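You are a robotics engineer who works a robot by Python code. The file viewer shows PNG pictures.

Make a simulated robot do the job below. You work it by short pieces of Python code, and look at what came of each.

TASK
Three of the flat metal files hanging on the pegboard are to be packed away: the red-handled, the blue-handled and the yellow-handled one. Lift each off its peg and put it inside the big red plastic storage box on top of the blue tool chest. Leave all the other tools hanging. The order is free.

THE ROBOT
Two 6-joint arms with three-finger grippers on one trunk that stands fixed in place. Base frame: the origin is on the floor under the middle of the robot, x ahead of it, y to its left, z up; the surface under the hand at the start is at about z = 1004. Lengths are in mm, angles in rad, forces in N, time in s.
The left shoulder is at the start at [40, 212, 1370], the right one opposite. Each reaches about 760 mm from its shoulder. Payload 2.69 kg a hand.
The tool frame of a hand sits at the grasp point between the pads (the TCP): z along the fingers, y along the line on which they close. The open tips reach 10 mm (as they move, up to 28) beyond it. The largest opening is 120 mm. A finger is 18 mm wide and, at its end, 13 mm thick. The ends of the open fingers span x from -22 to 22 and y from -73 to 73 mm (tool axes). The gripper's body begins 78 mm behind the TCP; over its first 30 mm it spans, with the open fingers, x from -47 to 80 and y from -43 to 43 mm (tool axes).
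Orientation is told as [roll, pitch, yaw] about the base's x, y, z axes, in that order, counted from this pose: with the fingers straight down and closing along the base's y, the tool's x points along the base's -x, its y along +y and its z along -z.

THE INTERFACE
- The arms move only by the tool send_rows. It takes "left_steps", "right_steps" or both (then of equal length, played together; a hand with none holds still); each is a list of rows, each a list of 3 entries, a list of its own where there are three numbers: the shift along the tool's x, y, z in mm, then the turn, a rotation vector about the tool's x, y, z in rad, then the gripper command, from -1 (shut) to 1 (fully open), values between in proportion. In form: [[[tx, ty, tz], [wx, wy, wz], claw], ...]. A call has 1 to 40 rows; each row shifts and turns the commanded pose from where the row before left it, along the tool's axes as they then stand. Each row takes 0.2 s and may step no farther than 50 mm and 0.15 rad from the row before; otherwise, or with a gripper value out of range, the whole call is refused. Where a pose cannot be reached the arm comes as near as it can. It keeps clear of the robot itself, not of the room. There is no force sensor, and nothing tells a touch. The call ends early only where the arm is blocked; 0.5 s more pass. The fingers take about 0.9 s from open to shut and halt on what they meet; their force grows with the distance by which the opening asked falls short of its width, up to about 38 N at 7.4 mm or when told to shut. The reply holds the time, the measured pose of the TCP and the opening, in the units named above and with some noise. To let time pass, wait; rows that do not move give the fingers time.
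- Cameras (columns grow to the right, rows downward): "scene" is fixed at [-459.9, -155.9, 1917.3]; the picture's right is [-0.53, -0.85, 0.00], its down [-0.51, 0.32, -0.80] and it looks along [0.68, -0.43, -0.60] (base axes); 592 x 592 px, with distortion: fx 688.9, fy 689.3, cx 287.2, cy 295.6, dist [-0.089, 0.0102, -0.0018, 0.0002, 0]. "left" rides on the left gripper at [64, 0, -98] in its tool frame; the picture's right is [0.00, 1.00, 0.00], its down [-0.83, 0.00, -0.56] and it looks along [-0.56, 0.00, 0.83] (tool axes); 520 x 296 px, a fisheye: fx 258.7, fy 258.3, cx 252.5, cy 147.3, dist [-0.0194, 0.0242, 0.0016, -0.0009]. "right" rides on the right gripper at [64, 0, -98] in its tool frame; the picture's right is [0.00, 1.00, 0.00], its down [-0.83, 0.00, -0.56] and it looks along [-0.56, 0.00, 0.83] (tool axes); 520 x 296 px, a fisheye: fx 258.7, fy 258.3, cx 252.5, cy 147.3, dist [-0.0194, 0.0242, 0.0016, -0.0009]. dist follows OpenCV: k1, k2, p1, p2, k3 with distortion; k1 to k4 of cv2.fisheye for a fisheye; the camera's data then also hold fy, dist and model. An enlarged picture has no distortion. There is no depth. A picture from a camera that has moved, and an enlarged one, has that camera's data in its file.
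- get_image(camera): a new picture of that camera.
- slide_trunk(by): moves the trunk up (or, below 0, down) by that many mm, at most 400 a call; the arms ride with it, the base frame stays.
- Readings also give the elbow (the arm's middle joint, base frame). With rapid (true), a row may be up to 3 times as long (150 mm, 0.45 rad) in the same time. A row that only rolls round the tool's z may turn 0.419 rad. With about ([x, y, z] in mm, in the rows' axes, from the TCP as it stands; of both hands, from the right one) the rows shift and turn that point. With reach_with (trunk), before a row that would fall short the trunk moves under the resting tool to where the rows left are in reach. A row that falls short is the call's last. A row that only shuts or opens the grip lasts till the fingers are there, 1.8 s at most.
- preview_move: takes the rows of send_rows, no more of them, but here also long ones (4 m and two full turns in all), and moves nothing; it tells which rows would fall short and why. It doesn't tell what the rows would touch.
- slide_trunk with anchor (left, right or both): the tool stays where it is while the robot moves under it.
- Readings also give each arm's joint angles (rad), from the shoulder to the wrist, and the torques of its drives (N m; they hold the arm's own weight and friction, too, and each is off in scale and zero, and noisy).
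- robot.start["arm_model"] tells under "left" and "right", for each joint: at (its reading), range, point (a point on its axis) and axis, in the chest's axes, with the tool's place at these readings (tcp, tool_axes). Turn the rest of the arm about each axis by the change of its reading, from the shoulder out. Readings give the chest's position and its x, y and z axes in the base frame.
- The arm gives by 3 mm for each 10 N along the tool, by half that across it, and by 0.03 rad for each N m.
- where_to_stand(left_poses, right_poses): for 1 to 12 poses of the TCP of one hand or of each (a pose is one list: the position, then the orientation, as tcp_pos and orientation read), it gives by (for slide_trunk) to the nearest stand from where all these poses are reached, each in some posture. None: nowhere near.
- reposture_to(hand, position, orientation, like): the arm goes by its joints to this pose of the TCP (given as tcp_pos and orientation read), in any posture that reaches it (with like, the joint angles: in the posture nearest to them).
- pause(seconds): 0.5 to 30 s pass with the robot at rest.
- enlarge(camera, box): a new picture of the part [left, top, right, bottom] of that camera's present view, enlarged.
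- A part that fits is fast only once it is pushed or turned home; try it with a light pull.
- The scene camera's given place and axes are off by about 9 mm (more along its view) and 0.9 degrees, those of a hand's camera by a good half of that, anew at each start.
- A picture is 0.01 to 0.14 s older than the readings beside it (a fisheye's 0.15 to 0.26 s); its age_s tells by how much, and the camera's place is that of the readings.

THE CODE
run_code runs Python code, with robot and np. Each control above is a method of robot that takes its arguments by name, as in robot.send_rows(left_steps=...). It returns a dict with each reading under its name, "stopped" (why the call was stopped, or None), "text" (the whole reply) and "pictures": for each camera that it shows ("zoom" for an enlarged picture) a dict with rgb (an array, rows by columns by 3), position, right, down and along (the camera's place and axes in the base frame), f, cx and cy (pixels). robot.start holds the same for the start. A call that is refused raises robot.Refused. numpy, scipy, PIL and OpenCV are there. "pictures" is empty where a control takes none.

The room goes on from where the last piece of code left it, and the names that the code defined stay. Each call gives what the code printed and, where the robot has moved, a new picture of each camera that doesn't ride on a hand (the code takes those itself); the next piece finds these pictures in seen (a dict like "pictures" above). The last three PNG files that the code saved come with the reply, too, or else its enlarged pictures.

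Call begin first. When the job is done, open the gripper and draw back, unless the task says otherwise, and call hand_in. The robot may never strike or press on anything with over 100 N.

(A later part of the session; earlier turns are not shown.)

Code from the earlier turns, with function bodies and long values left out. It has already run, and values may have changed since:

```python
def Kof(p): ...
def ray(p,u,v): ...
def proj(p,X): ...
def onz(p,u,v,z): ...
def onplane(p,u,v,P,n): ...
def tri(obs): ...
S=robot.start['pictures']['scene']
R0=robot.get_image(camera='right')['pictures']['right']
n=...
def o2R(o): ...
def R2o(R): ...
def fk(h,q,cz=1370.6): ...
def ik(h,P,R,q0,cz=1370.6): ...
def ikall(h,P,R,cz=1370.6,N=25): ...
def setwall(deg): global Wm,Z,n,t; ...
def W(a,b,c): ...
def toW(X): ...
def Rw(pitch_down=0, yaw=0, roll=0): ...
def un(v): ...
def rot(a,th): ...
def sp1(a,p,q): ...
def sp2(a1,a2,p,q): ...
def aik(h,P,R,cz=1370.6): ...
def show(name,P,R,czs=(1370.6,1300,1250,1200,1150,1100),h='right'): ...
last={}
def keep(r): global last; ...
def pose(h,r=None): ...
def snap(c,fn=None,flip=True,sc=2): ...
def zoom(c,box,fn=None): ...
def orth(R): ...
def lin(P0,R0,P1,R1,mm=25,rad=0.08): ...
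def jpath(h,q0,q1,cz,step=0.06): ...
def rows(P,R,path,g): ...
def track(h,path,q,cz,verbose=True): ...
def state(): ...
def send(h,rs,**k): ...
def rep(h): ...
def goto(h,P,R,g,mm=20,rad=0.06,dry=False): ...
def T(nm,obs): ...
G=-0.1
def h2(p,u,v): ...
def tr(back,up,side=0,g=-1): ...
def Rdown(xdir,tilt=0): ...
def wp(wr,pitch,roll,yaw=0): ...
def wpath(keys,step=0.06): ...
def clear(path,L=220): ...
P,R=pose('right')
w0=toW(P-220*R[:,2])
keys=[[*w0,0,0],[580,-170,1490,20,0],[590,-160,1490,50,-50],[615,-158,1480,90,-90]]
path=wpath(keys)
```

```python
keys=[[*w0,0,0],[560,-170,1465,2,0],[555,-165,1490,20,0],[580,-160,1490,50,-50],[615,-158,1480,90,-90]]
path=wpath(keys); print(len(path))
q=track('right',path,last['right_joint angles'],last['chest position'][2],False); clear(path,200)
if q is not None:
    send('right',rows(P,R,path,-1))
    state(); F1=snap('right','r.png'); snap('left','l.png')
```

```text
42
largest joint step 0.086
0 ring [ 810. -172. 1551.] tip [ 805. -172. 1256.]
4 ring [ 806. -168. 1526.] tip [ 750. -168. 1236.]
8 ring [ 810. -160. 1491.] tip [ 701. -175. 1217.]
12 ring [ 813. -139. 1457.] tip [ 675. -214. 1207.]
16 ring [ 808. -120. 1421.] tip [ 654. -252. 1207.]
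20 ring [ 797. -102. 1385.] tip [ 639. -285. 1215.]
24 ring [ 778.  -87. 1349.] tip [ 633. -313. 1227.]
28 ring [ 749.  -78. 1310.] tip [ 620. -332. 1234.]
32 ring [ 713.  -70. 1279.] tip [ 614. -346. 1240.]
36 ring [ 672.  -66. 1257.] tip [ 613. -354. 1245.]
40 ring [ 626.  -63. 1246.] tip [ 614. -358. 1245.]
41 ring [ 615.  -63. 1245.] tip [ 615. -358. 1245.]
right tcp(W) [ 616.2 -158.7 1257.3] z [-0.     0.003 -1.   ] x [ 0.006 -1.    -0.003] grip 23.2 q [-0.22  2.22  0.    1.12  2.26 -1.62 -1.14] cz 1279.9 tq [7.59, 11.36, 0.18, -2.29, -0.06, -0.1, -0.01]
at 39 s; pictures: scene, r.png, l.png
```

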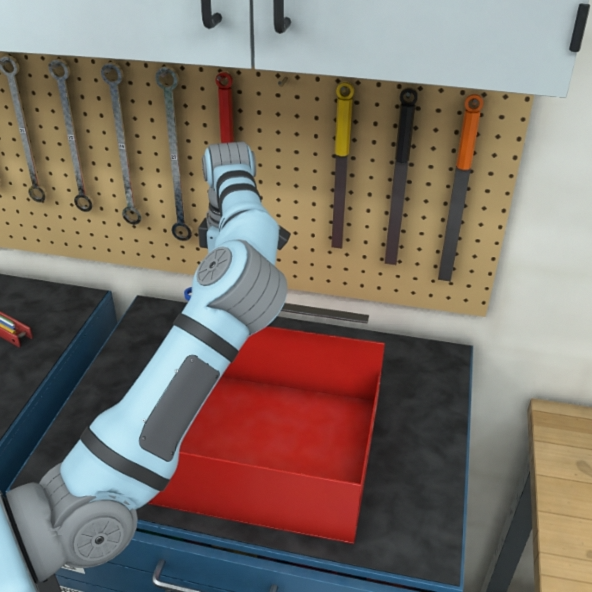

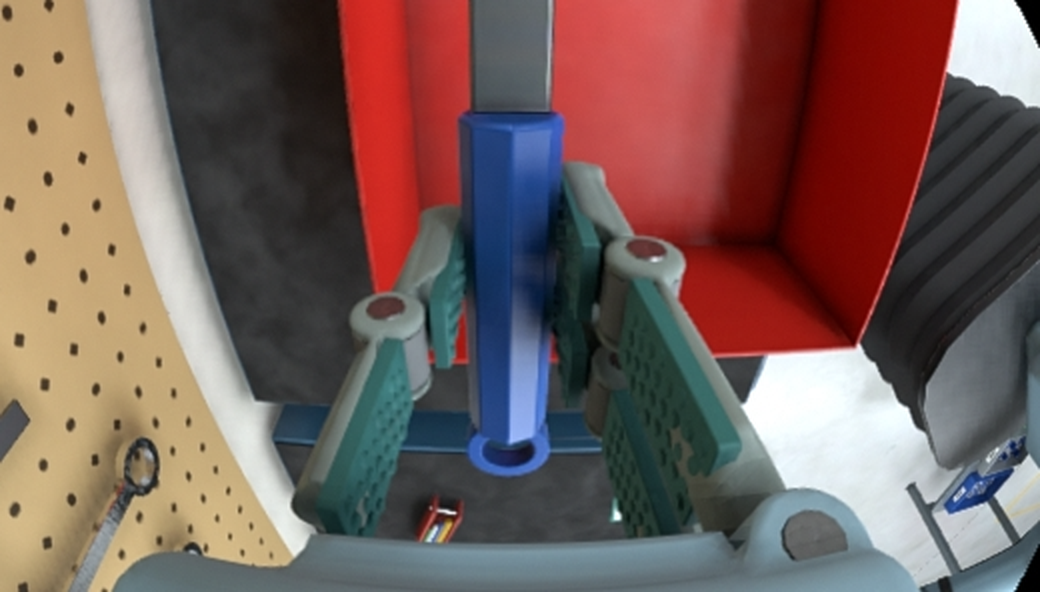

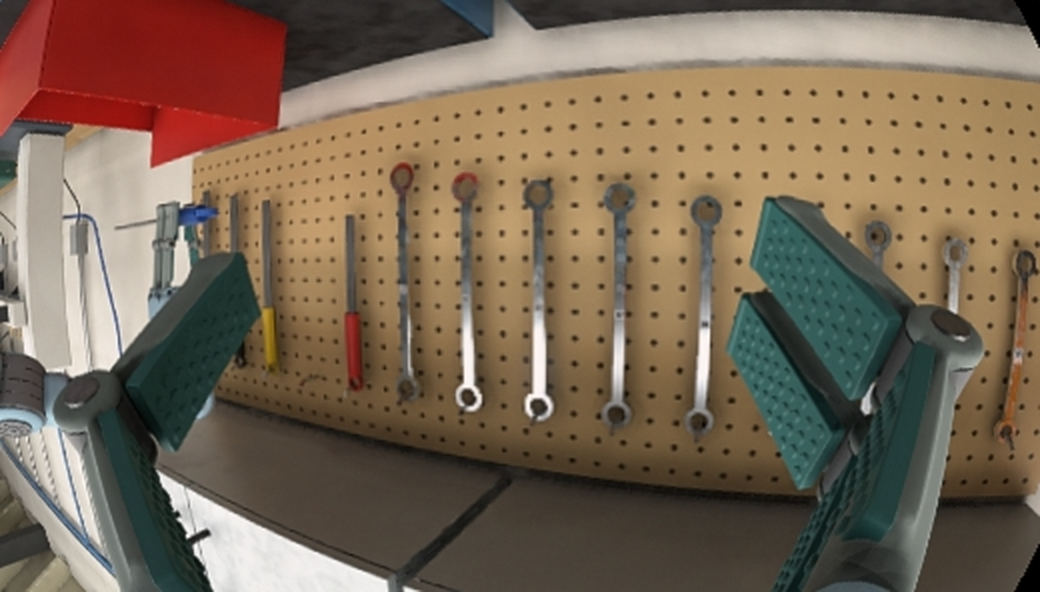

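```python
Lc=snap('left'); Sc=snap('scene')
T('front-left rim',[h2(F1,857,347),(S,114,441),h2(Lc,41,90)])
T('back-left rim',[(S,181,314),h2(Lc,278,127),h2(R0,340,249)])
T('front-left floor',[h2(F1,777,246),(S,126,499)])
T('back-left floor',[h2(R0,381,172),(S,188,371)])
for uv in [(341,20),(371,280),(440,363),(720,356),(857,347),(950,30)]: print(toW(onz(*h2(F1,*uv),1153)).round())
for uv in [(407,20),(420,200),(690,247),(777,246),(818,20)]: print('floor',toW(onz(*h2(F1,*uv),1007)).round())
T('blade tip',[(Sc,368.5,318.5),h2(Lc,116,229)])
print(toW(onplane(Sc,368.5,318.5,W(616,0,0),n)),toW(onplane(Sc,184,294,W(616,0,0),n)))
```

```text
front-left rim [ 383.9  -40.2 1147.4] [5.5 3.  4.6]
back-left rim [ 676.6  -33.3 1153.5] [5.8 3.  3.9]
front-left floor [ 384.5  -36.5 1006.5] [3.2 3.2]
back-left floor [ 672.5  -36.2 1024.9] [3. 3.]
[ 680. -214. 1153.]
[ 679.  -94. 1153.]
[ 649.  -43. 1153.]
[ 496.  -47. 1153.]
[ 398.  -50. 1153.]
[ 405. -240. 1153.]
floor [ 680. -204. 1007.]
floor [ 678.  -72. 1007.]
floor [ 467.  -36. 1007.]
floor [ 386.  -40. 1007.]
floor [ 391. -229. 1007.]
blade tip [ 608.4 -373.6 1260. ] [3.1 3.1]
[ 616.    -372.493 1257.785] [ 616.     -73.591 1254.799]
at 39 s; pictures: none, as the robot has not moved
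```

```python
goto('right',W(612,-157,1180),Rdown(-t),-1,mm=15)
F2=snap('right')
goto('right',W(612,-157,1066),Rdown(-t),-1,mm=12)
state(); rep('right'); F3=snap('right','r.png')
```

```text
largest joint step 0.045
right tcp(W) [ 611.4 -155.  1180.1] z [-0.002 -0.008 -1.   ] x [-0.005 -1.     0.008] grip 23.2 q [-0.19  2.05  0.    1.36  2.07 -1.48 -0.97] cz 1279.9 tq [8.42, 12.02, 0.2, -1.89, 0.07, -0.23, -0.12]
largest joint step 0.035
right tcp(W) [ 611.6 -157.3 1066.7] z [ 0.007  0.006 -1.   ] x [ 0.006 -1.    -0.006] grip 23.2 q [-0.33  1.85  0.    1.47  1.88 -1.27 -0.89] cz 1279.9 tq [7.59, 12.11, 0.08, -0.69, 0.12, -0.13, 0.01]
right tcp(W) [ 611.5 -157.3 1066.5] z [ 0.005  0.005 -1.   ] x [ 0.006 -1.    -0.005] grip 23.2 q [-0.33  1.85  0.    1.47  1.88 -1.27 -0.89] cz 1279.9 tq [7.53, 11.83, 0.21, -0.82, 0.07, -0.16, -0.07]
at 43 s; pictures: scene, r.png
```

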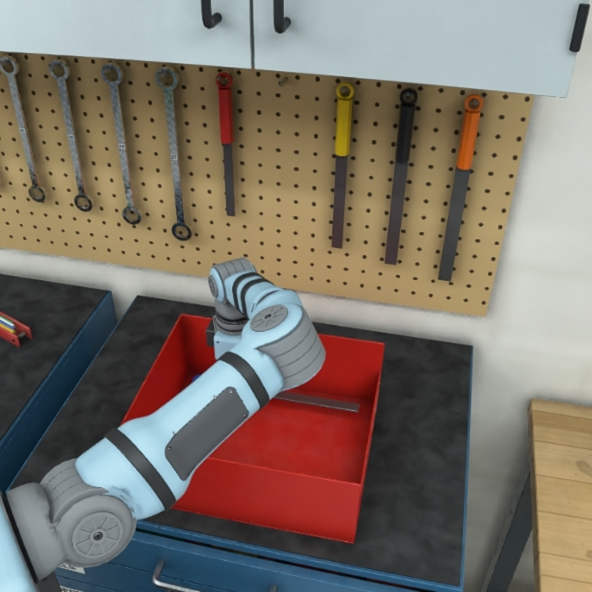

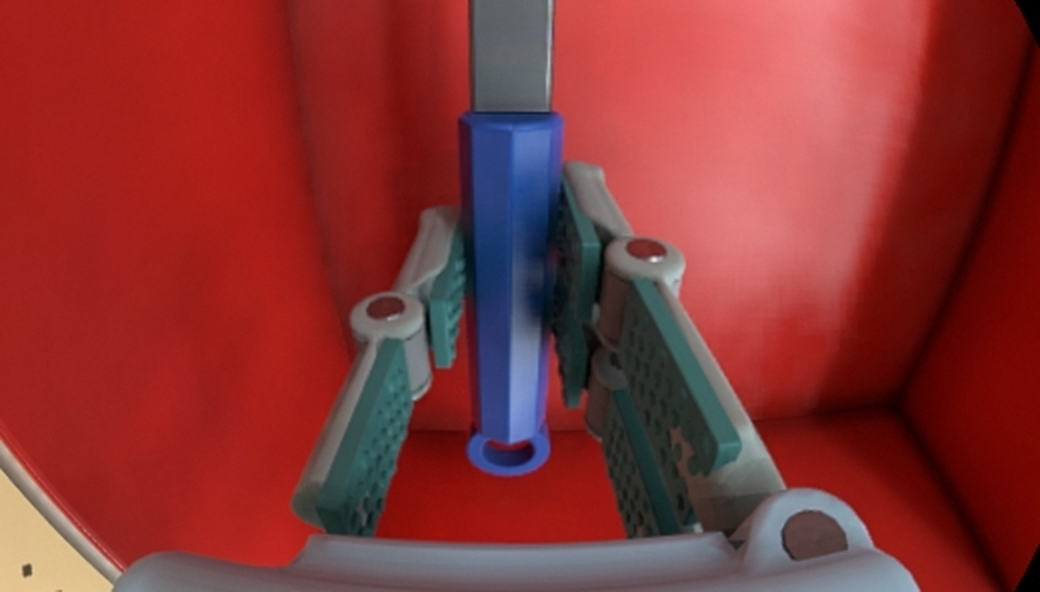

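```python
T('front-left floor',[h2(F1,777,246),h2(F3,897,404)])
def creep(zmin,step=2.5,g=-1):
    P0,_=pose('right'); k=0
    while True:
        P,R=pose('right')
        if P0[2]-(k+1)*step<zmin: break
        keep(robot.send_rows(right_steps=[[(R.T@(-Z*step)).tolist(),[0,0,0],g]])); k+=1
        P,R=pose('right'); lag=P[2]-(P0[2]-k*step)
        print(k,toW(P).round(1),'lag',round(lag,1),'xz',R[2,0].round(3),last['right_joint torques'])
        if lag>1.8 or last['stopped']: break
goto('right',W(612,-157,1048),Rdown(-t),-1,mm=6)
state()
creep(1032)
snap('right','r.png');
```

```text
front-left floor [ 383.7  -39.  1004.2] [0.1 0.1]
largest joint step 0.024
right tcp(W) [ 613.4 -157.6 1047.2] z [ 0.002  0.004 -1.   ] x [-0.003 -1.    -0.004] grip 23.2 q [-0.41  1.86  0.    1.46  1.91 -1.19 -0.9 ] cz 1279.9 tq [8.24, 10.86, 0.26, -1.21, -0.01, -0.23, -0.1]
1 [ 613.9 -158.3 1045.7] lag 0.8 xz -0.002 [8.49, 10.95, -0.1, -0.92, -0.03, -0.22, -0.04]
2 [ 613.6 -157.8 1041.6] lag -0.8 xz -0.004 [8.5, 10.82, 0.16, -0.8, -0.02, -0.19, -0.01]
3 [ 612.2 -158.4 1041.4] lag 1.5 xz -0.004 [8.17, 11.58, 0.14, -0.97, 0.01, -0.18, -0.06]
4 [ 613.5 -156.4 1036.9] lag -0.5 xz -0.002 [8.22, 10.45, 0.03, -1.13, -0.05, -0.28, -0.09]
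5 [ 613.5 -158.4 1034.6] lag -0.3 xz -0.004 [7.53, 11.33, -0.15, -1.37, 0.06, -0.15, -0.11]
6 [ 613.6 -158.3 1034.4] lag 2.0 xz -0.001 [6.76, 8.88, -0.09, -0.11, 0.27, -0.22, -0.06]
at 48 s; pictures: scene, r.png
```

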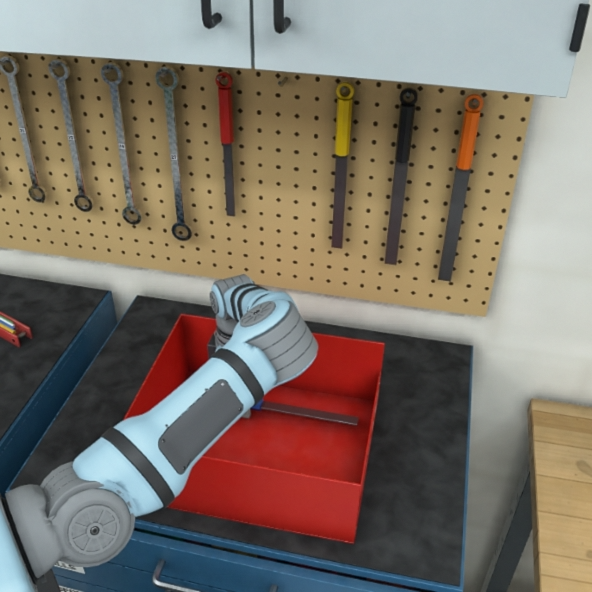

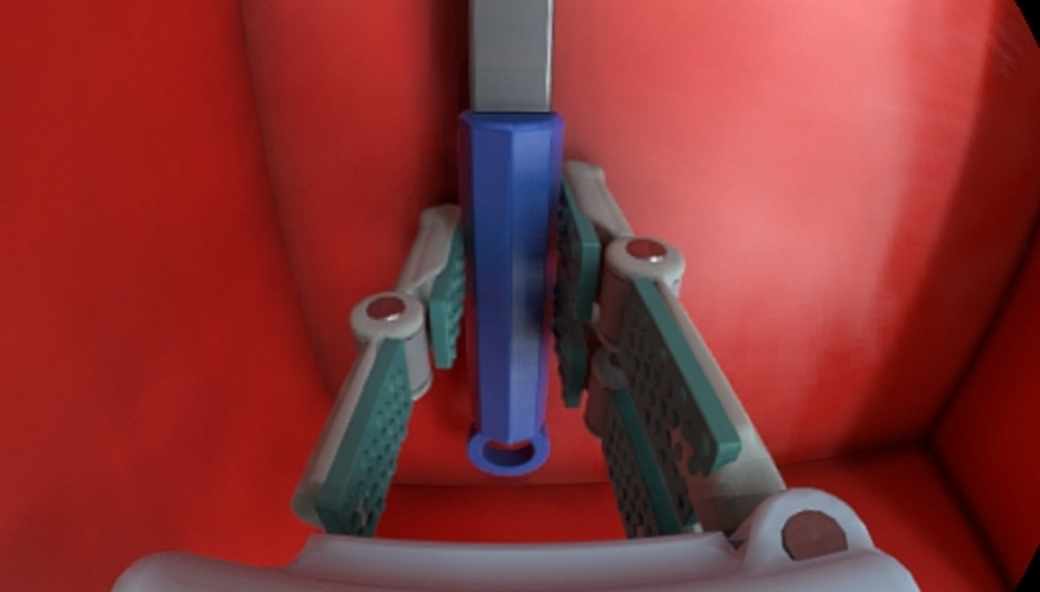

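```python
send('right',[tr(2.5,0),tr(0,0,0,-0.6),tr(0,0,0,-0.5),tr(0,0,0,-0.35),tr(0,0,0,-0.25)])
state(); snap('right','r0.png')
goto('right',W(612,-157,1100),Rdown(-t),-0.25,mm=10)
goto('right',W(615,-158,1260),Rdown(-t),-0.25,mm=20)
state(); F4=snap('right','r.png')
```

```text
right tcp(W) [ 613.6 -158.8 1034.5] z [ 0.001  0.002 -1.   ] x [-0.004 -1.    -0.002] grip 45.4 q [-0.48  1.88  0.    1.45  1.94 -1.13 -0.91] cz 1281.3 tq [7.48, 10.58, 0.11, -1.13, 0.08, -0.17, -0.06]
largest joint step 0.038
right tcp(W) [ 613.3 -156.3 1100.9] z [ 0.004 -0.005 -1.   ] x [ 0.006 -1.     0.005] grip 45.4 q [-0.27  1.91  0.    1.45  1.93 -1.34 -0.9 ] cz 1281.3 tq [7.8, 10.92, 0.19, -0.96, 0.02, -0.22, -0.09]
largest joint step 0.068
right tcp(W) [ 614.1 -157.5 1259.6] z [-0.006  0.004 -1.   ] x [-0.002 -1.    -0.004] grip 45.4 q [-0.23  2.23  0.    1.11  2.27 -1.63 -1.14] cz 1281.2 tq [7.1, 10.84, 0.12, -2.26, 0.03, -0.23, -0.07]
at 55 s; pictures: scene, r0.png, r.png
```

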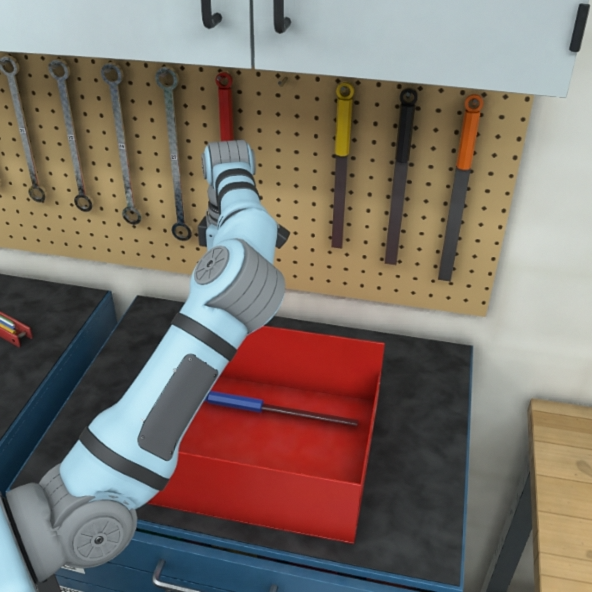

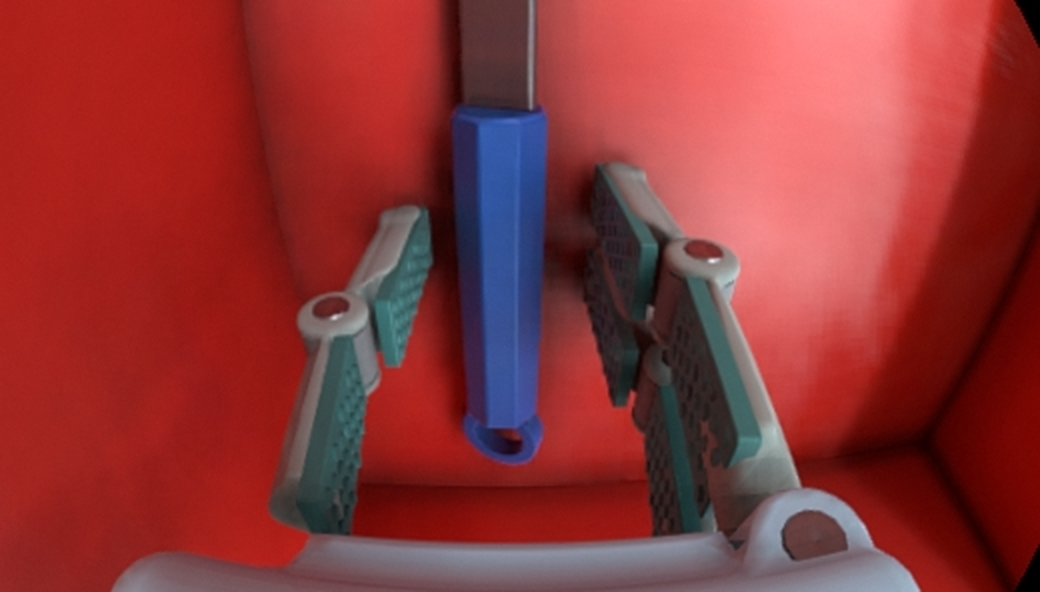

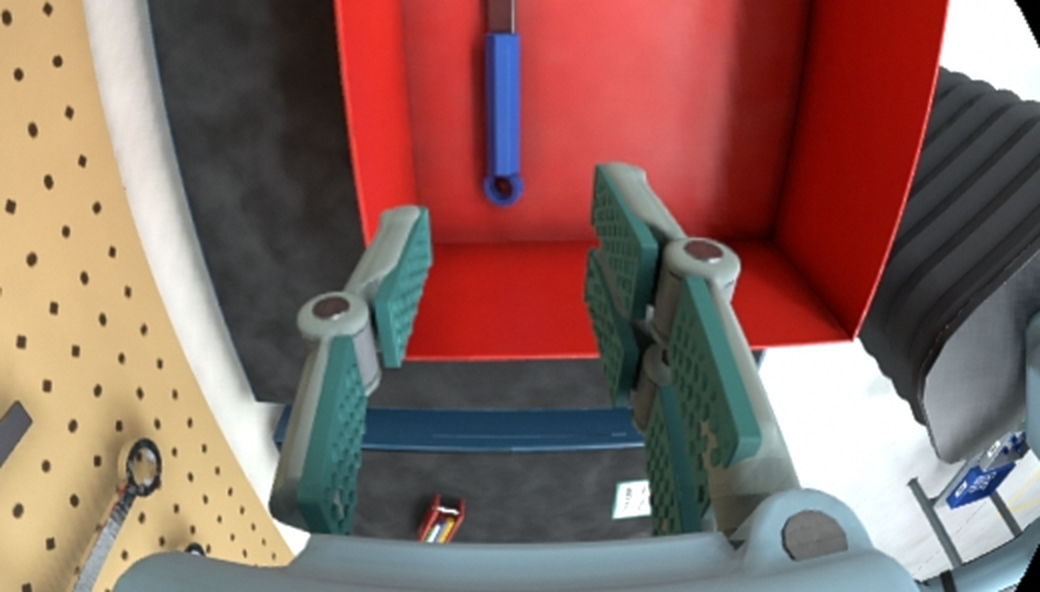

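```python
for yaw in [0,-4]:
  for cz in [1320,1300,1280,1260,1245,1230,1210]:
    s=''
    for P in [W(800,-277,1432),W(828,-277,1432),W(856,-277,1432),W(842,-277,1439),W(806,-277,1456),W(785,-265,1462)]:
        sol=[q for q in aik('right',P,Rw(0,yaw),cz) if q[1]>1.5708 and q[5]<0]
        s+=(f' [{sol[0][1]:.2f} {sol[0][3]:.2f} {sol[0][4]:.2f} {sol[0][5]:.2f}]' if sol else ' [         --         ]')
    print(yaw,cz,s)
```

```text
0 1320  [         --         ] [         --         ] [1.83 0.99 0.76 -0.26] [1.71 1.10 0.79 -0.42] [         --         ] [         --         ]
0 1300  [         --         ] [         --         ] [1.89 0.94 0.93 -0.23] [1.82 1.05 0.89 -0.36] [         --         ] [         --         ]
0 1280  [         --         ] [1.77 1.12 0.88 -0.48] [1.96 0.88 1.17 -0.21] [1.91 0.99 1.04 -0.32] [1.73 1.22 0.87 -0.65] [         --         ]
0 1260  [         --         ] [1.88 1.07 1.01 -0.42] [2.02 0.80 1.51 -0.19] [1.98 0.92 1.25 -0.29] [1.87 1.15 1.00 -0.55] [1.80 1.30 0.88 -0.73]
0 1245  [1.77 1.22 0.90 -0.65] [1.94 1.01 1.13 -0.39] [2.06 0.73 1.82 -0.20] [2.03 0.86 1.45 -0.27] [1.94 1.10 1.11 -0.51] [1.90 1.25 0.97 -0.65]
0 1230  [1.87 1.17 1.00 -0.58] [2.00 0.96 1.28 -0.36] [2.10 0.64 2.15 -0.22] [2.07 0.78 1.69 -0.27] [2.01 1.04 1.24 -0.47] [1.98 1.19 1.07 -0.60]
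0 1210  [1.97 1.10 1.15 -0.52] [2.07 0.86 1.53 -0.34] [2.16 0.46 2.58 -0.31] [2.13 0.65 2.07 -0.29] [2.08 0.94 1.45 -0.43] [2.06 1.11 1.22 -0.55]
-4 1320  [         --         ] [         --         ] [1.86 1.03 0.55 -0.35] [1.76 1.13 0.60 -0.47] [         --         ] [         --         ]
-4 1300  [         --         ] [1.65 1.21 0.62 -0.62] [1.92 0.98 0.68 -0.32] [1.85 1.09 0.69 -0.43] [         --         ] [         --         ]
-4 1280  [         --         ] [1.81 1.16 0.72 -0.53] [1.98 0.92 0.85 -0.29] [1.93 1.03 0.81 -0.39] [1.77 1.25 0.74 -0.68] [1.59 1.39 0.63 -0.92]
-4 1260  [1.65 1.30 0.68 -0.79] [1.90 1.10 0.82 -0.48] [2.03 0.85 1.08 -0.26] [2.00 0.96 0.97 -0.36] [1.90 1.19 0.86 -0.60] [1.84 1.33 0.77 -0.76]
-4 1245  [1.81 1.26 0.78 -0.69] [1.96 1.05 0.92 -0.45] [2.07 0.78 1.31 -0.25] [2.04 0.90 1.13 -0.33] [1.97 1.13 0.95 -0.56] [1.93 1.28 0.86 -0.70]
-4 1230  [1.90 1.21 0.86 -0.63] [2.02 1.00 1.04 -0.42] [2.11 0.70 1.59 -0.24] [2.09 0.83 1.32 -0.32] [2.03 1.07 1.06 -0.52] [2.00 1.22 0.95 -0.65]
-4 1210  [1.99 1.13 0.99 -0.57] [2.08 0.91 1.24 -0.39] [2.17 0.56 2.06 -0.26] [2.15 0.72 1.64 -0.31] [2.10 0.98 1.23 -0.48] [2.09 1.14 1.08 -0.60]
at 55 s; pictures: none, as the robot has not moved
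```

```python
keep(robot.slide_trunk(by=1245-last['chest position'][2])); state(); rep('right')
P,R=pose('right'); w0=toW(P-220*R[:,2])
keys=[[*w0,90,-90],[580,-165,1460,50,-50],[565,-185,1465,20,0],[565,-220,1455,2,0]]
path=wpath(keys,0.075)
path+=lin(*path[-1],W(805,-276.5,1436),Rw(0,-2),10)
q=track('right',path,last['right_joint angles'],last['chest position'][2])
if q is not None:
    send('right',rows(P,R,path,G))
    state(); Y1=snap('right','r.png')
```

```text
right tcp(W) [ 614.5 -157.8 1223.3] z [-0.006  0.004 -1.   ] x [-0.002 -1.    -0.004] grip 45.4 q [-0.23  2.22  0.    1.12  2.26 -1.63 -1.13] cz 1246.8 tq [7.46, 10.68, 0.2, -2.18, 0.09, -0.21, -0.09]
0 [-0.21  2.22  0.    1.14  2.22 -1.58 -1.08] el [ 390. -242. 1414.] wr [ 613. -159. 1445.] tcp [ 624. -159. 1225.]
4 [-0.14  2.2   0.    1.2   2.1  -1.43 -0.83] el [ 383. -252. 1414.] wr [ 603. -161. 1450.] tcp [ 657. -161. 1236.]
8 [-0.08  2.19  0.    1.25  1.96 -1.29 -0.57] el [ 377. -262. 1414.] wr [ 593. -163. 1454.] tcp [ 688. -163. 1256.]
12 [-0.02  2.17  0.    1.3   1.8  -1.16 -0.31] el [ 372. -271. 1413.] wr [ 582. -164. 1459.] tcp [ 715. -165. 1283.]
16 [ 0.03  2.15  0.    1.33  1.66 -1.06 -0.01] el [ 368. -278. 1409.] wr [ 577. -169. 1461.] tcp [ 736. -169. 1309.]
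20 [ 0.07  2.13  0.    1.35  1.52 -0.97  0.29] el [ 366. -285. 1405.] wr [ 572. -175. 1463.] tcp [ 753. -175. 1336.]
24 [ 0.11  2.11  0.    1.36  1.37 -0.89  0.6 ] el [ 364. -292. 1400.] wr [ 568. -181. 1464.] tcp [ 765. -181. 1366.]
28 [ 0.17  2.07  0.    1.37  1.18 -0.81  0.86] el [ 364. -302. 1389.] wr [ 565. -192. 1463.] tcp [ 776. -192. 1401.]
32 [ 0.3   1.96  0.    1.37  0.87 -0.7   0.92] el [ 367. -318. 1360.] wr [ 565. -220. 1455.] tcp [ 785. -220. 1447.]
36 [ 0.36  1.88  0.    1.28  0.86 -0.66  0.79] el [ 373. -323. 1340.] wr [ 576. -248. 1444.] tcp [ 796. -252. 1441.]
39 [ 0.38  1.84  0.    1.2   0.88 -0.61  0.7 ] el [ 377. -324. 1329.] wr [ 585. -269. 1436.] tcp [ 805. -276. 1436.]
largest joint step 0.082
right tcp(W) [ 803.6 -275.8 1437.6] z [ 1.    -0.03   0.004] x [ 0.004 -0.    -1.   ] grip 54.0 q [ 0.41  1.83  0.    1.21  0.87 -0.62  0.69] cz 1246.8 tq [5.56, 12.79, -0.12, 1.16, -0.41, 1.01, -0.06]
at 65 s; pictures: scene, r.png
```

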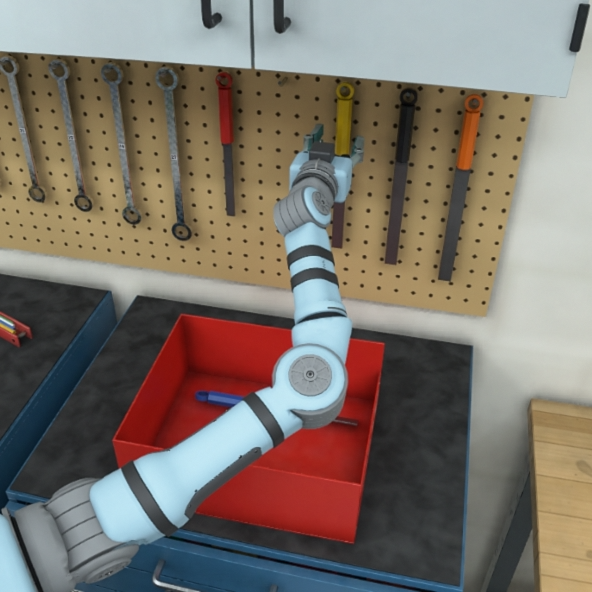

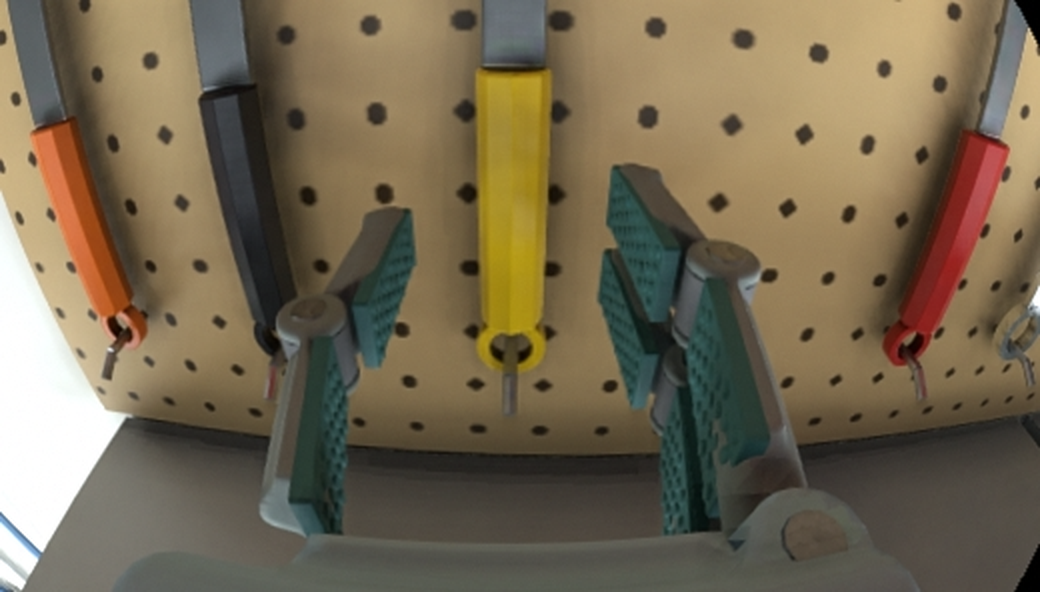

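```python
goto('right',W(853,-276.6,1432),Rw(0,-2),G,mm=4)
state(); rep('right'); Y2=snap('right','r.png')
zoom('left',[105,140,175,210],'zl.png');
```

```text
largest joint step 0.092
right tcp(W) [ 853.2 -278.6 1430.6] z [ 0.999 -0.034  0.005] x [ 0.005 -0.001 -1.   ] grip 54.0 q [-0.18  2.05  0.    0.8   1.41 -0.23  0.62] cz 1246.8 tq [6.53, 14.68, 0.23, -1.94, -0.14, 1.13, -0.03]
right tcp(W) [ 853.1 -278.7 1430.7] z [ 0.999 -0.035  0.004] x [ 0.004 -0.    -1.   ] grip 54.0 q [-0.18  2.05  0.    0.8   1.4  -0.23  0.62] cz 1246.8 tq [6.82, 14.26, -0.02, -1.71, -0.15, 1.15, -0.01]
at 69 s; pictures: scene, r.png, zl.png
```

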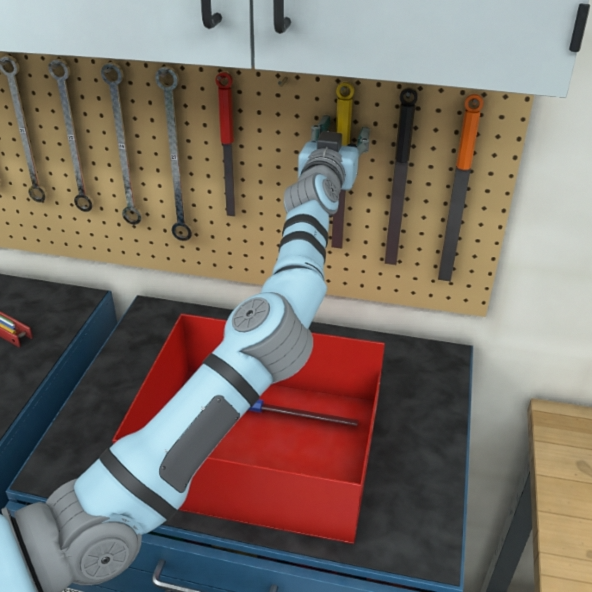

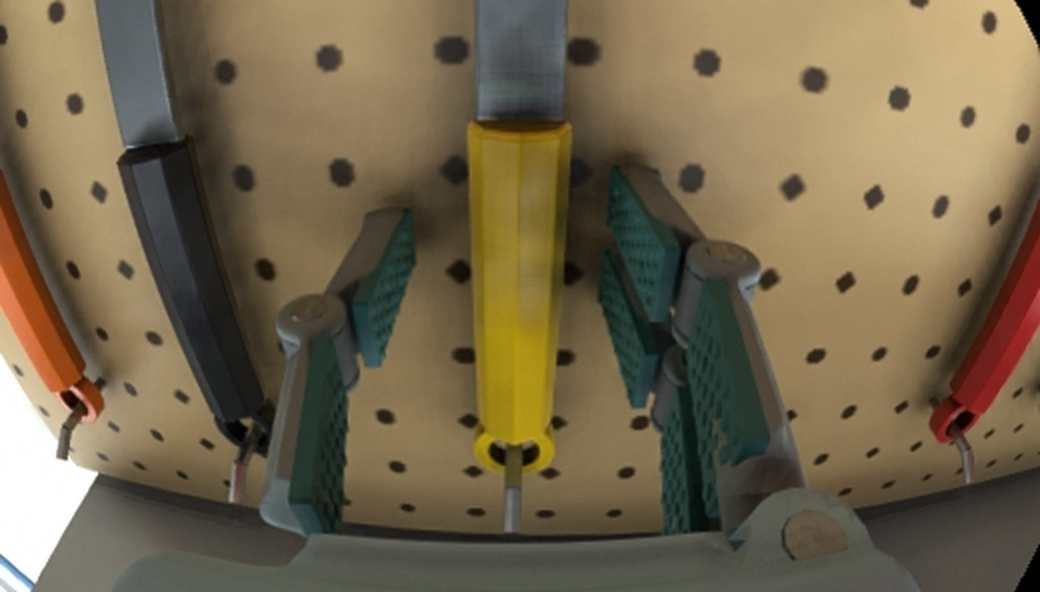

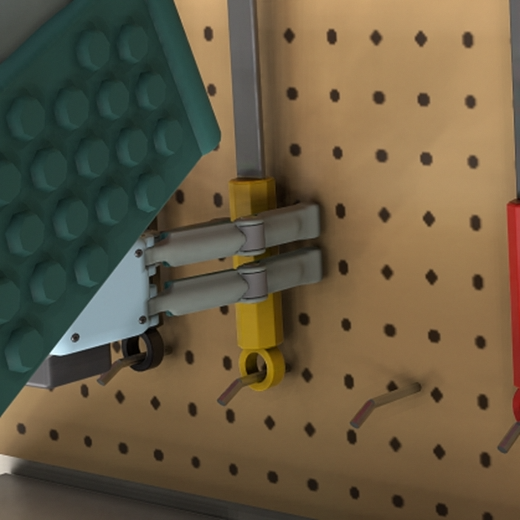

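```python
send('right',[[[0,1.8,0],[0,0,0],G],[[0,0,0],[0,0,0],G]]+[tr(0,0,0,g) for g in (-0.3,-0.45,-0.6,-0.75,-1)])
state(); rep('right')
snap('right','r.png'); zoom('right',[215,190,295,270],'z.png');
```

```text
right tcp(W) [ 854.9 -276.3 1431.2] z [ 0.999 -0.035  0.001] x [ 0.001 -0.003 -1.   ] grip 22.9 q [-0.18  2.05  0.    0.8   1.4  -0.23  0.63] cz 1246.8 tq [7.14, 14.96, 0.3, -2.1, -0.17, 1.27, 0.02]
right tcp(W) [ 854.9 -276.3 1431.3] z [ 1.    -0.031  0.   ] x [ 0.    -0.001 -1.   ] grip 22.9 q [-0.18  2.05  0.    0.8   1.4  -0.23  0.63] cz 1246.8 tq [7.39, 14.33, -0.04, -2.34, -0.22, 1.44, -0.03]
at 72 s; pictures: scene, r.png, z.png
```

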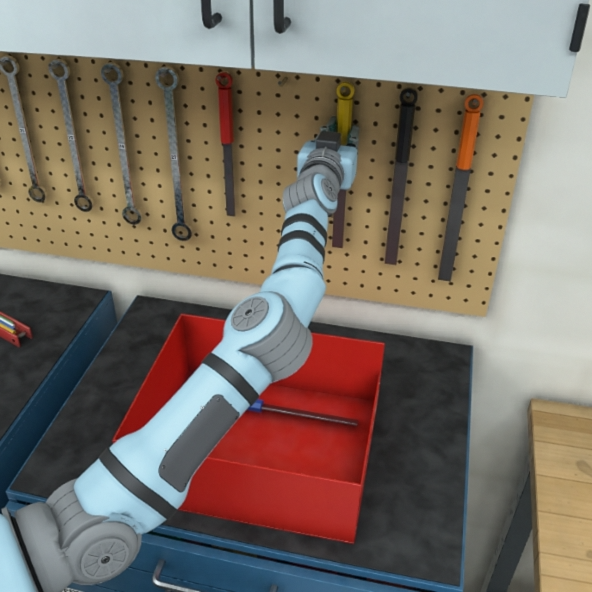

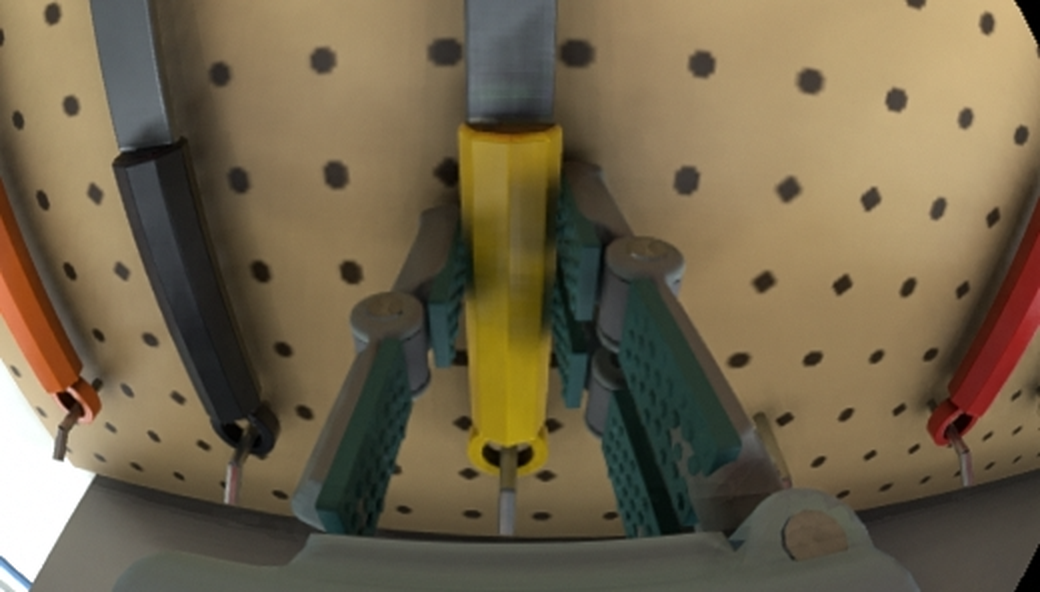

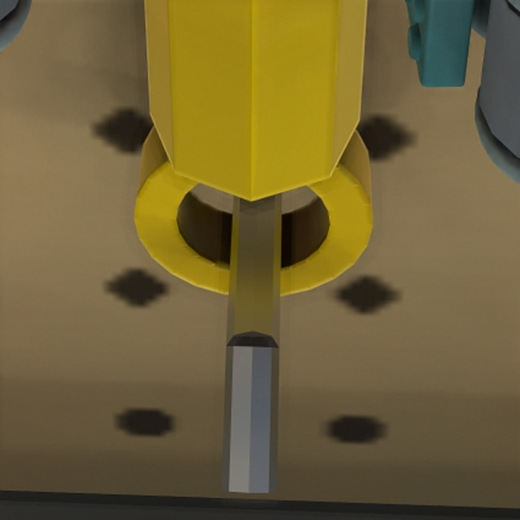

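```python
def wr(back,up,side=0,g=-1):
    R=pose('right')[1]; return [(R.T@W(-back,side,up)).tolist(),[0,0,0],g]
send('right',[wr(1,2),wr(0,2.5),wr(3,0.4),wr(3,0.4),wr(3,0.4),wr(3,0.5)])
state(); rep('right')
zoom('left',[115,160,165,210],'zl.png'); zoom('right',[215,190,295,270],'z.png');
```

```text
right tcp(W) [ 841.2 -277.3 1437.6] z [ 0.999 -0.033  0.002] x [ 0.002 -0.    -1.   ] grip 22.9 q [-0.05  2.02  0.    0.91  1.2  -0.31  0.73] cz 1246.8 tq [6.71, 14.85, 0.13, -1.75, -0.26, 1.37, -0.07]
right tcp(W) [ 841.  -276.9 1437.6] z [ 0.999 -0.035  0.001] x [ 0.001 -0.002 -1.   ] grip 22.9 q [-0.04  2.02  0.    0.91  1.19 -0.31  0.74] cz 1246.8 tq [7.25, 14.46, 0.29, -1.37, -0.3, 1.36, -0.09]
at 74 s; pictures: scene, zl.png, z.png
```

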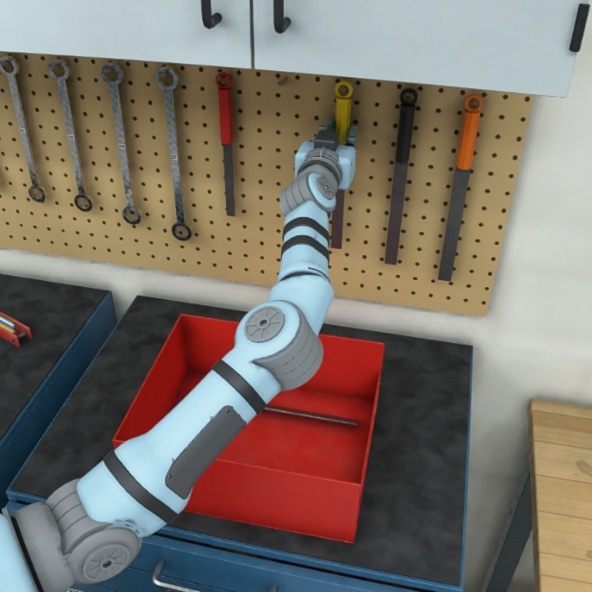

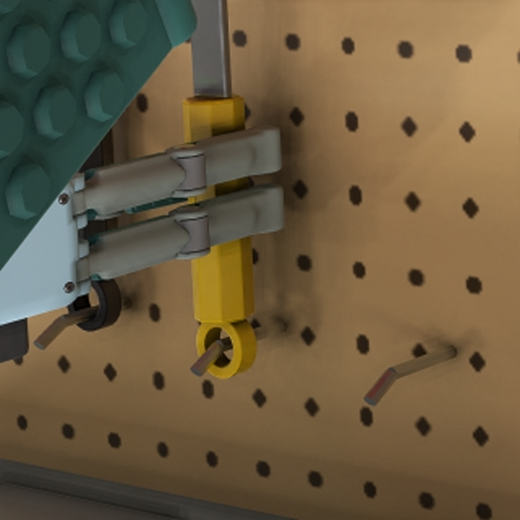

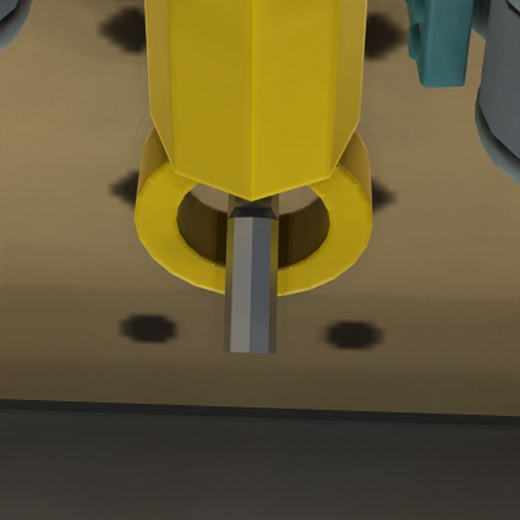

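```python
send('right',[wr(5,2.7),wr(5,2.7),wr(5,2.7),wr(5,2.5),wr(5,2),wr(5,1.5),wr(5,1.5)])
state(); rep('right')
zoom('left',[105,150,175,220],'zl.png')
P,R=pose('right'); cz=last['chest position'][2]
path=lin(P,R,*wp([562,-225,1468],2,0),10)
path+=wpath([[562,-225,1468,2,0],[555,-180,1495,20,0],[580,-160,1490,50,-50],[600,-155,1475,90,-90]])
q=track('right',path,last['right_joint angles'],cz); clear(path,222)
```

```text
right tcp(W) [ 805.  -277.4 1451.7] z [ 0.999 -0.035  0.001] x [ 0.001 -0.001 -1.   ] grip 22.9 q [ 0.28  1.93  0.    1.14  0.99 -0.55  0.71] cz 1246.3 tq [5.67, 13.91, -0.05, 0.45, -0.59, 1.3, -0.02]
right tcp(W) [ 805.1 -277.5 1451.6] z [ 0.999 -0.034  0.001] x [ 0.001 -0.001 -1.   ] grip 22.9 q [ 0.28  1.93  0.    1.14  0.99 -0.55  0.71] cz 1246.3 tq [5.39, 14.51, 0.3, -0.02, -0.6, 1.35, -0.04]
0 [ 0.3   1.93  0.    1.18  0.96 -0.58  0.73] el [ 370. -319. 1353.] wr [ 581. -263. 1454.] tcp [ 801. -269. 1453.]
4 [ 0.3   1.98  0.    1.3   0.94 -0.66  0.85] el [ 364. -318. 1366.] wr [ 565. -233. 1465.] tcp [ 786. -234. 1459.]
8 [ 0.2   2.1   0.    1.33  1.16 -0.76  0.85] el [ 357. -303. 1396.] wr [ 558. -203. 1482.] tcp [ 774. -202. 1440.]
12 [ 0.11  2.2   0.    1.32  1.42 -0.85  0.73] el [ 353. -284. 1420.] wr [ 556. -179. 1495.] tcp [ 761. -179. 1413.]
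16 [ 0.07  2.21  0.    1.29  1.55 -0.91  0.46] el [ 356. -276. 1424.] wr [ 562. -174. 1494.] tcp [ 755. -174. 1387.]
20 [ 0.02  2.23  0.    1.27  1.68 -0.98  0.19] el [ 359. -269. 1427.] wr [ 568. -169. 1493.] tcp [ 746. -169. 1363.]
24 [-0.02  2.25  0.    1.24  1.79 -1.05 -0.07] el [ 362. -261. 1430.] wr [ 574. -165. 1491.] tcp [ 735. -165. 1341.]
28 [-0.06  2.27  0.    1.21  1.9  -1.13 -0.32] el [ 366. -253. 1432.] wr [ 580. -160. 1490.] tcp [ 721. -160. 1321.]
32 [-0.09  2.27  0.    1.19  2.   -1.26 -0.53] el [ 369. -250. 1431.] wr [ 585. -159. 1487.] tcp [ 697. -159. 1297.]
36 [-0.11  2.27  0.    1.17  2.09 -1.39 -0.72] el [ 372. -246. 1431.] wr [ 589. -158. 1483.] tcp [ 669. -158. 1278.]
40 [-0.14  2.27  0.    1.15  2.18 -1.52 -0.9 ] el [ 375. -243. 1430.] wr [ 594. -156. 1480.] tcp [ 639. -156. 1264.]
44 [-0.16  2.27  0.    1.13  2.26 -1.66 -1.08] el [ 378. -239. 1429.] wr [ 599. -155. 1476.] tcp [ 608. -155. 1256.]
45 [-0.17  2.27  0.    1.13  2.28 -1.69 -1.12] el [ 379. -238. 1429.] wr [ 600. -155. 1475.] tcp [ 600. -155. 1255.]
largest joint step 0.075
0 ring [ 817. -269. 1548.] tip [ 815. -269. 1231.]
4 ring [ 803. -234. 1553.] tip [ 794. -234. 1237.]
8 ring [ 807. -203. 1530.] tip [ 747. -202. 1219.]
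12 ring [ 810. -174. 1496.] tip [ 693. -190. 1202.]
16 ring [ 813. -150. 1461.] tip [ 665. -230. 1192.]
20 ring [ 808. -127. 1424.] tip [ 642. -268. 1194.]
24 ring [ 797. -106. 1386.] tip [ 627. -302. 1203.]
28 ring [ 778.  -87. 1349.] tip [ 622. -330. 1218.]
32 ring [ 746.  -77. 1309.] tip [ 607. -350. 1227.]
36 ring [ 706.  -69. 1276.] tip [ 600. -365. 1235.]
40 ring [ 661.  -63. 1253.] tip [ 598. -374. 1240.]
44 ring [ 612.  -60. 1241.] tip [ 599. -377. 1241.]
45 ring [ 600.  -60. 1240.] tip [ 600. -377. 1240.]
at 76 s; pictures: scene, zl.png
```

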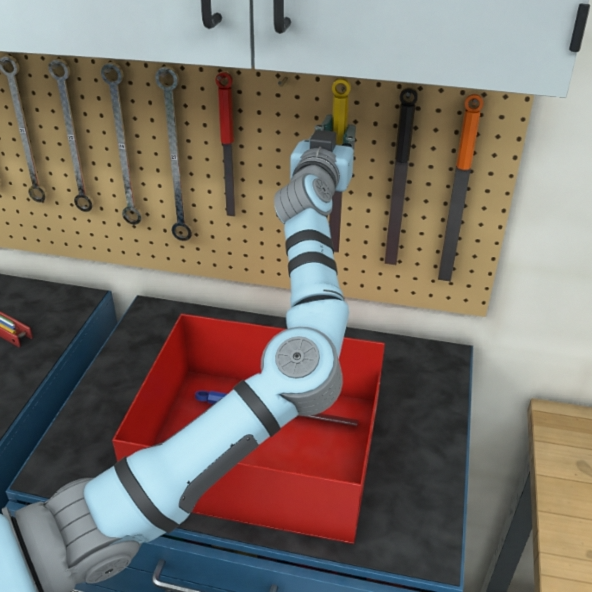

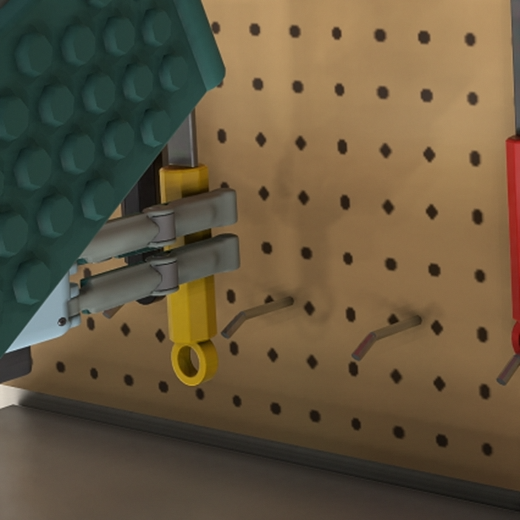

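```python
path+=wpath([[600,-155,1475,90,-90],[605,-154,1450,100,-90]])
q=track('right',path,last['right_joint angles'],cz,False)
if q is not None:
    send('right',rows(P,R,path,-1))
    state(); F5=snap('right','r.png'); Sc=snap('scene')
    goto('right',W(566,-154,1040),Rw(100,0,-90),-1,dry=True)
```

```text
largest joint step 0.075
right tcp(W) [ 568.5 -152.9 1234.5] z [-0.179  0.    -0.984] x [-0.007 -1.     0.001] grip 22.9 q [-0.2   2.24  0.    1.16  2.34 -1.79 -1.09] cz 1246.3 tq [8.05, 11.07, 0.16, -1.96, 0.09, -0.45, -0.01]
0 [-0.18  2.19  0.    1.23  2.3  -1.75 -1.05] el [ 388. -250. 1409.] wr [ 607. -153. 1432.] tcp [ 568. -153. 1215.]
4 [-0.15  2.    0.    1.42  2.13 -1.62 -0.92] el [ 400. -277. 1363.] wr [ 606. -154. 1354.] tcp [ 567. -154. 1137.]
8 [-0.23  1.85  0.    1.5   1.98 -1.49 -0.87] el [ 410. -289. 1318.] wr [ 605. -154. 1277.] tcp [ 566. -154. 1059.]
9 [-0.28  1.83  0.    1.51  1.96 -1.44 -0.87] el [ 413. -289. 1311.] wr [ 604. -154. 1257.] tcp [ 566. -154. 1040.]
largest joint step 0.071
at 88 s; pictures: scene, r.png
```

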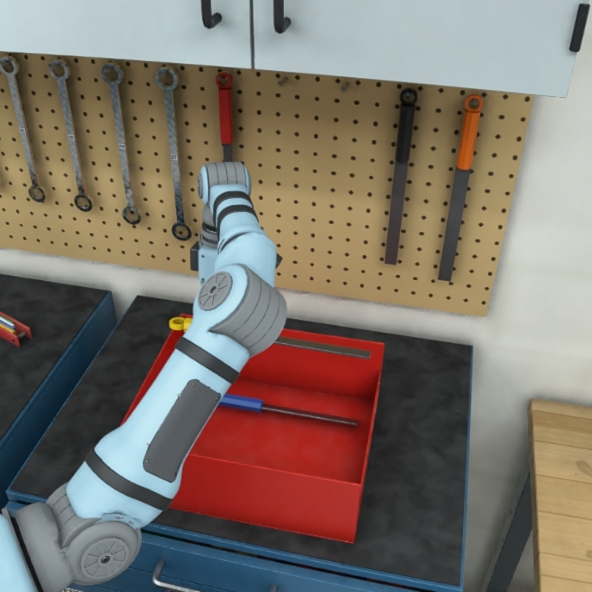

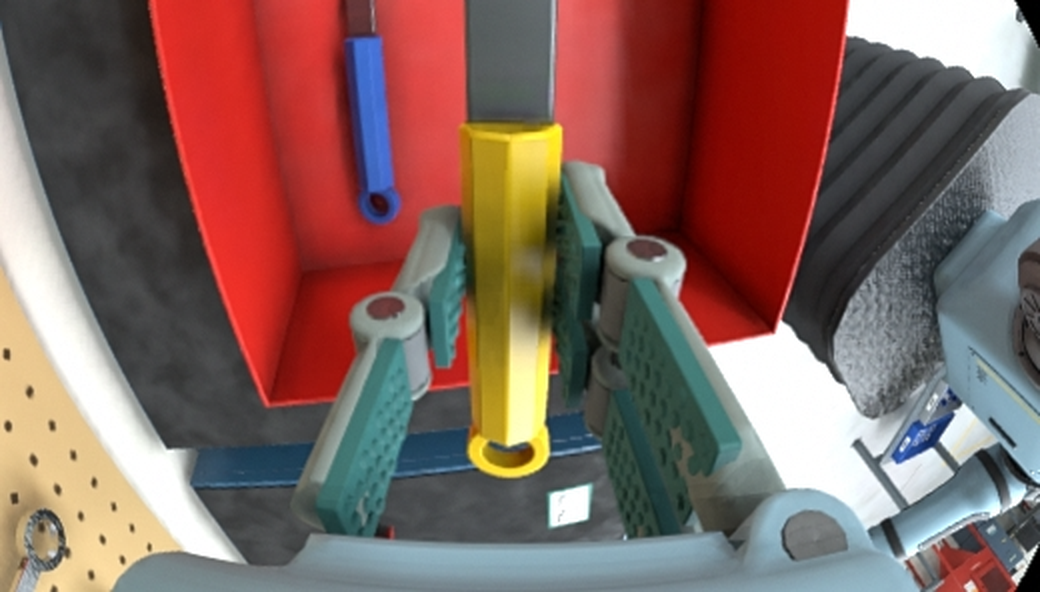

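```python
print('tip',toW(onplane(Sc,370,355,W(566,0,0),n)),'ring',toW(onplane(Sc,169,323,W(566,0,0),n)))
print('rim',toW(onz(Sc,377,400,1153)),toW(onz(Sc,160,358,1153)))
goto('right',W(566,-153,1190),Rw(100,0,-90),-1,mm=12)
state()
ZS=zoom('scene',[130,290,410,570],'z.png')
```

```text
tip [ 566.    -383.526 1228.654] ring [ 566.     -64.26  1232.342]
rim [ 550.222 -402.156 1153.   ] [ 566.078  -39.494 1153.   ]
largest joint step 0.048
right tcp(W) [ 566.7 -152.  1192.1] z [-0.169  0.001 -0.986] x [ 0.001 -1.    -0.001] grip 22.9 q [-0.14  2.13  0.    1.32  2.24 -1.7  -0.99] cz 1246.3 tq [7.31, 11.6, -0.09, -1.86, 0.16, -0.48, -0.04]
at 89 s; pictures: scene, z.png
```

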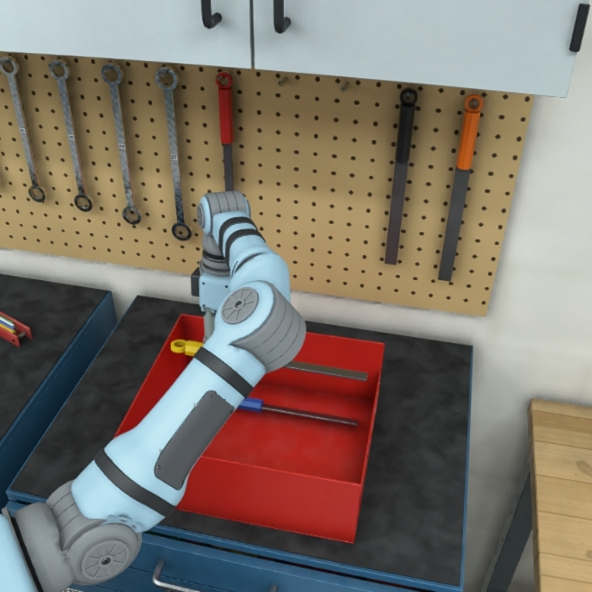

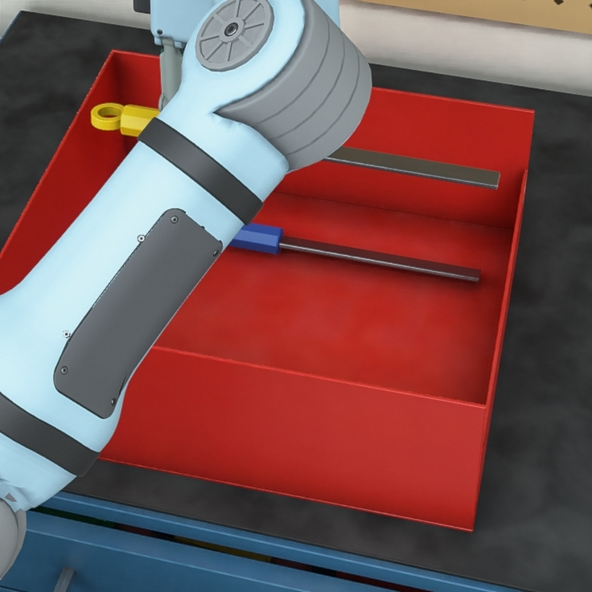

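```python
goto('right',W(564,-151,1120),Rw(100,0,-90),-1,mm=10)
goto('right',W(564,-151,1048),Rw(100,0,-90),-1,mm=10)
state(); rep('right')
creep(1038.5,2)
snap('right','r.png');
```

```text
largest joint step 0.022
right tcp(W) [ 562.  -149.8 1119.2] z [-0.179 -0.001 -0.984] x [ 0.001 -1.     0.001] grip 22.9 q [-0.15  1.96  0.    1.47  2.09 -1.6  -0.89] cz 1246.3 tq [7.51, 10.87, -0.1, -0.61, 0.18, -0.58, -0.02]
largest joint step 0.024
right tcp(W) [ 564.9 -150.7 1047.9] z [-0.174  0.004 -0.985] x [ 0.004 -1.    -0.005] grip 22.9 q [-0.25  1.83  0.    1.52  1.96 -1.46 -0.85] cz 1246.3 tq [7.38, 12.14, 0.08, -0.48, 0.27, -0.56, -0.02]
right tcp(W) [ 564.8 -150.8 1048.2] z [-0.174  0.002 -0.985] x [ 0.004 -1.    -0.003] grip 22.9 q [-0.25  1.83  0.    1.52  1.96 -1.46 -0.86] cz 1246.3 tq [7.03, 12.06, -0.1, -0.72, 0.22, -0.46, -0.07]
1 [ 563.9 -151.8 1044.7] lag -1.5 xz -0.003 [7.88, 11.06, -0.19, -0.38, 0.21, -0.43, -0.04]
2 [ 564.1 -151.5 1043.3] lag -0.9 xz -0.003 [7.38, 11.06, 0.03, -0.43, 0.22, -0.47, -0.06]
3 [ 563.9 -152.7 1039.7] lag -2.5 xz -0.003 [7.31, 11.8, 0.11, -0.91, 0.35, -0.46, -0.12]
4 [ 564.6 -151.6 1039.1] lag -1.1 xz -0.005 [7.69, 11.46, -0.05, -0.71, 0.2, -0.54, -0.05]
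at 96 s; pictures: scene, r.png
```

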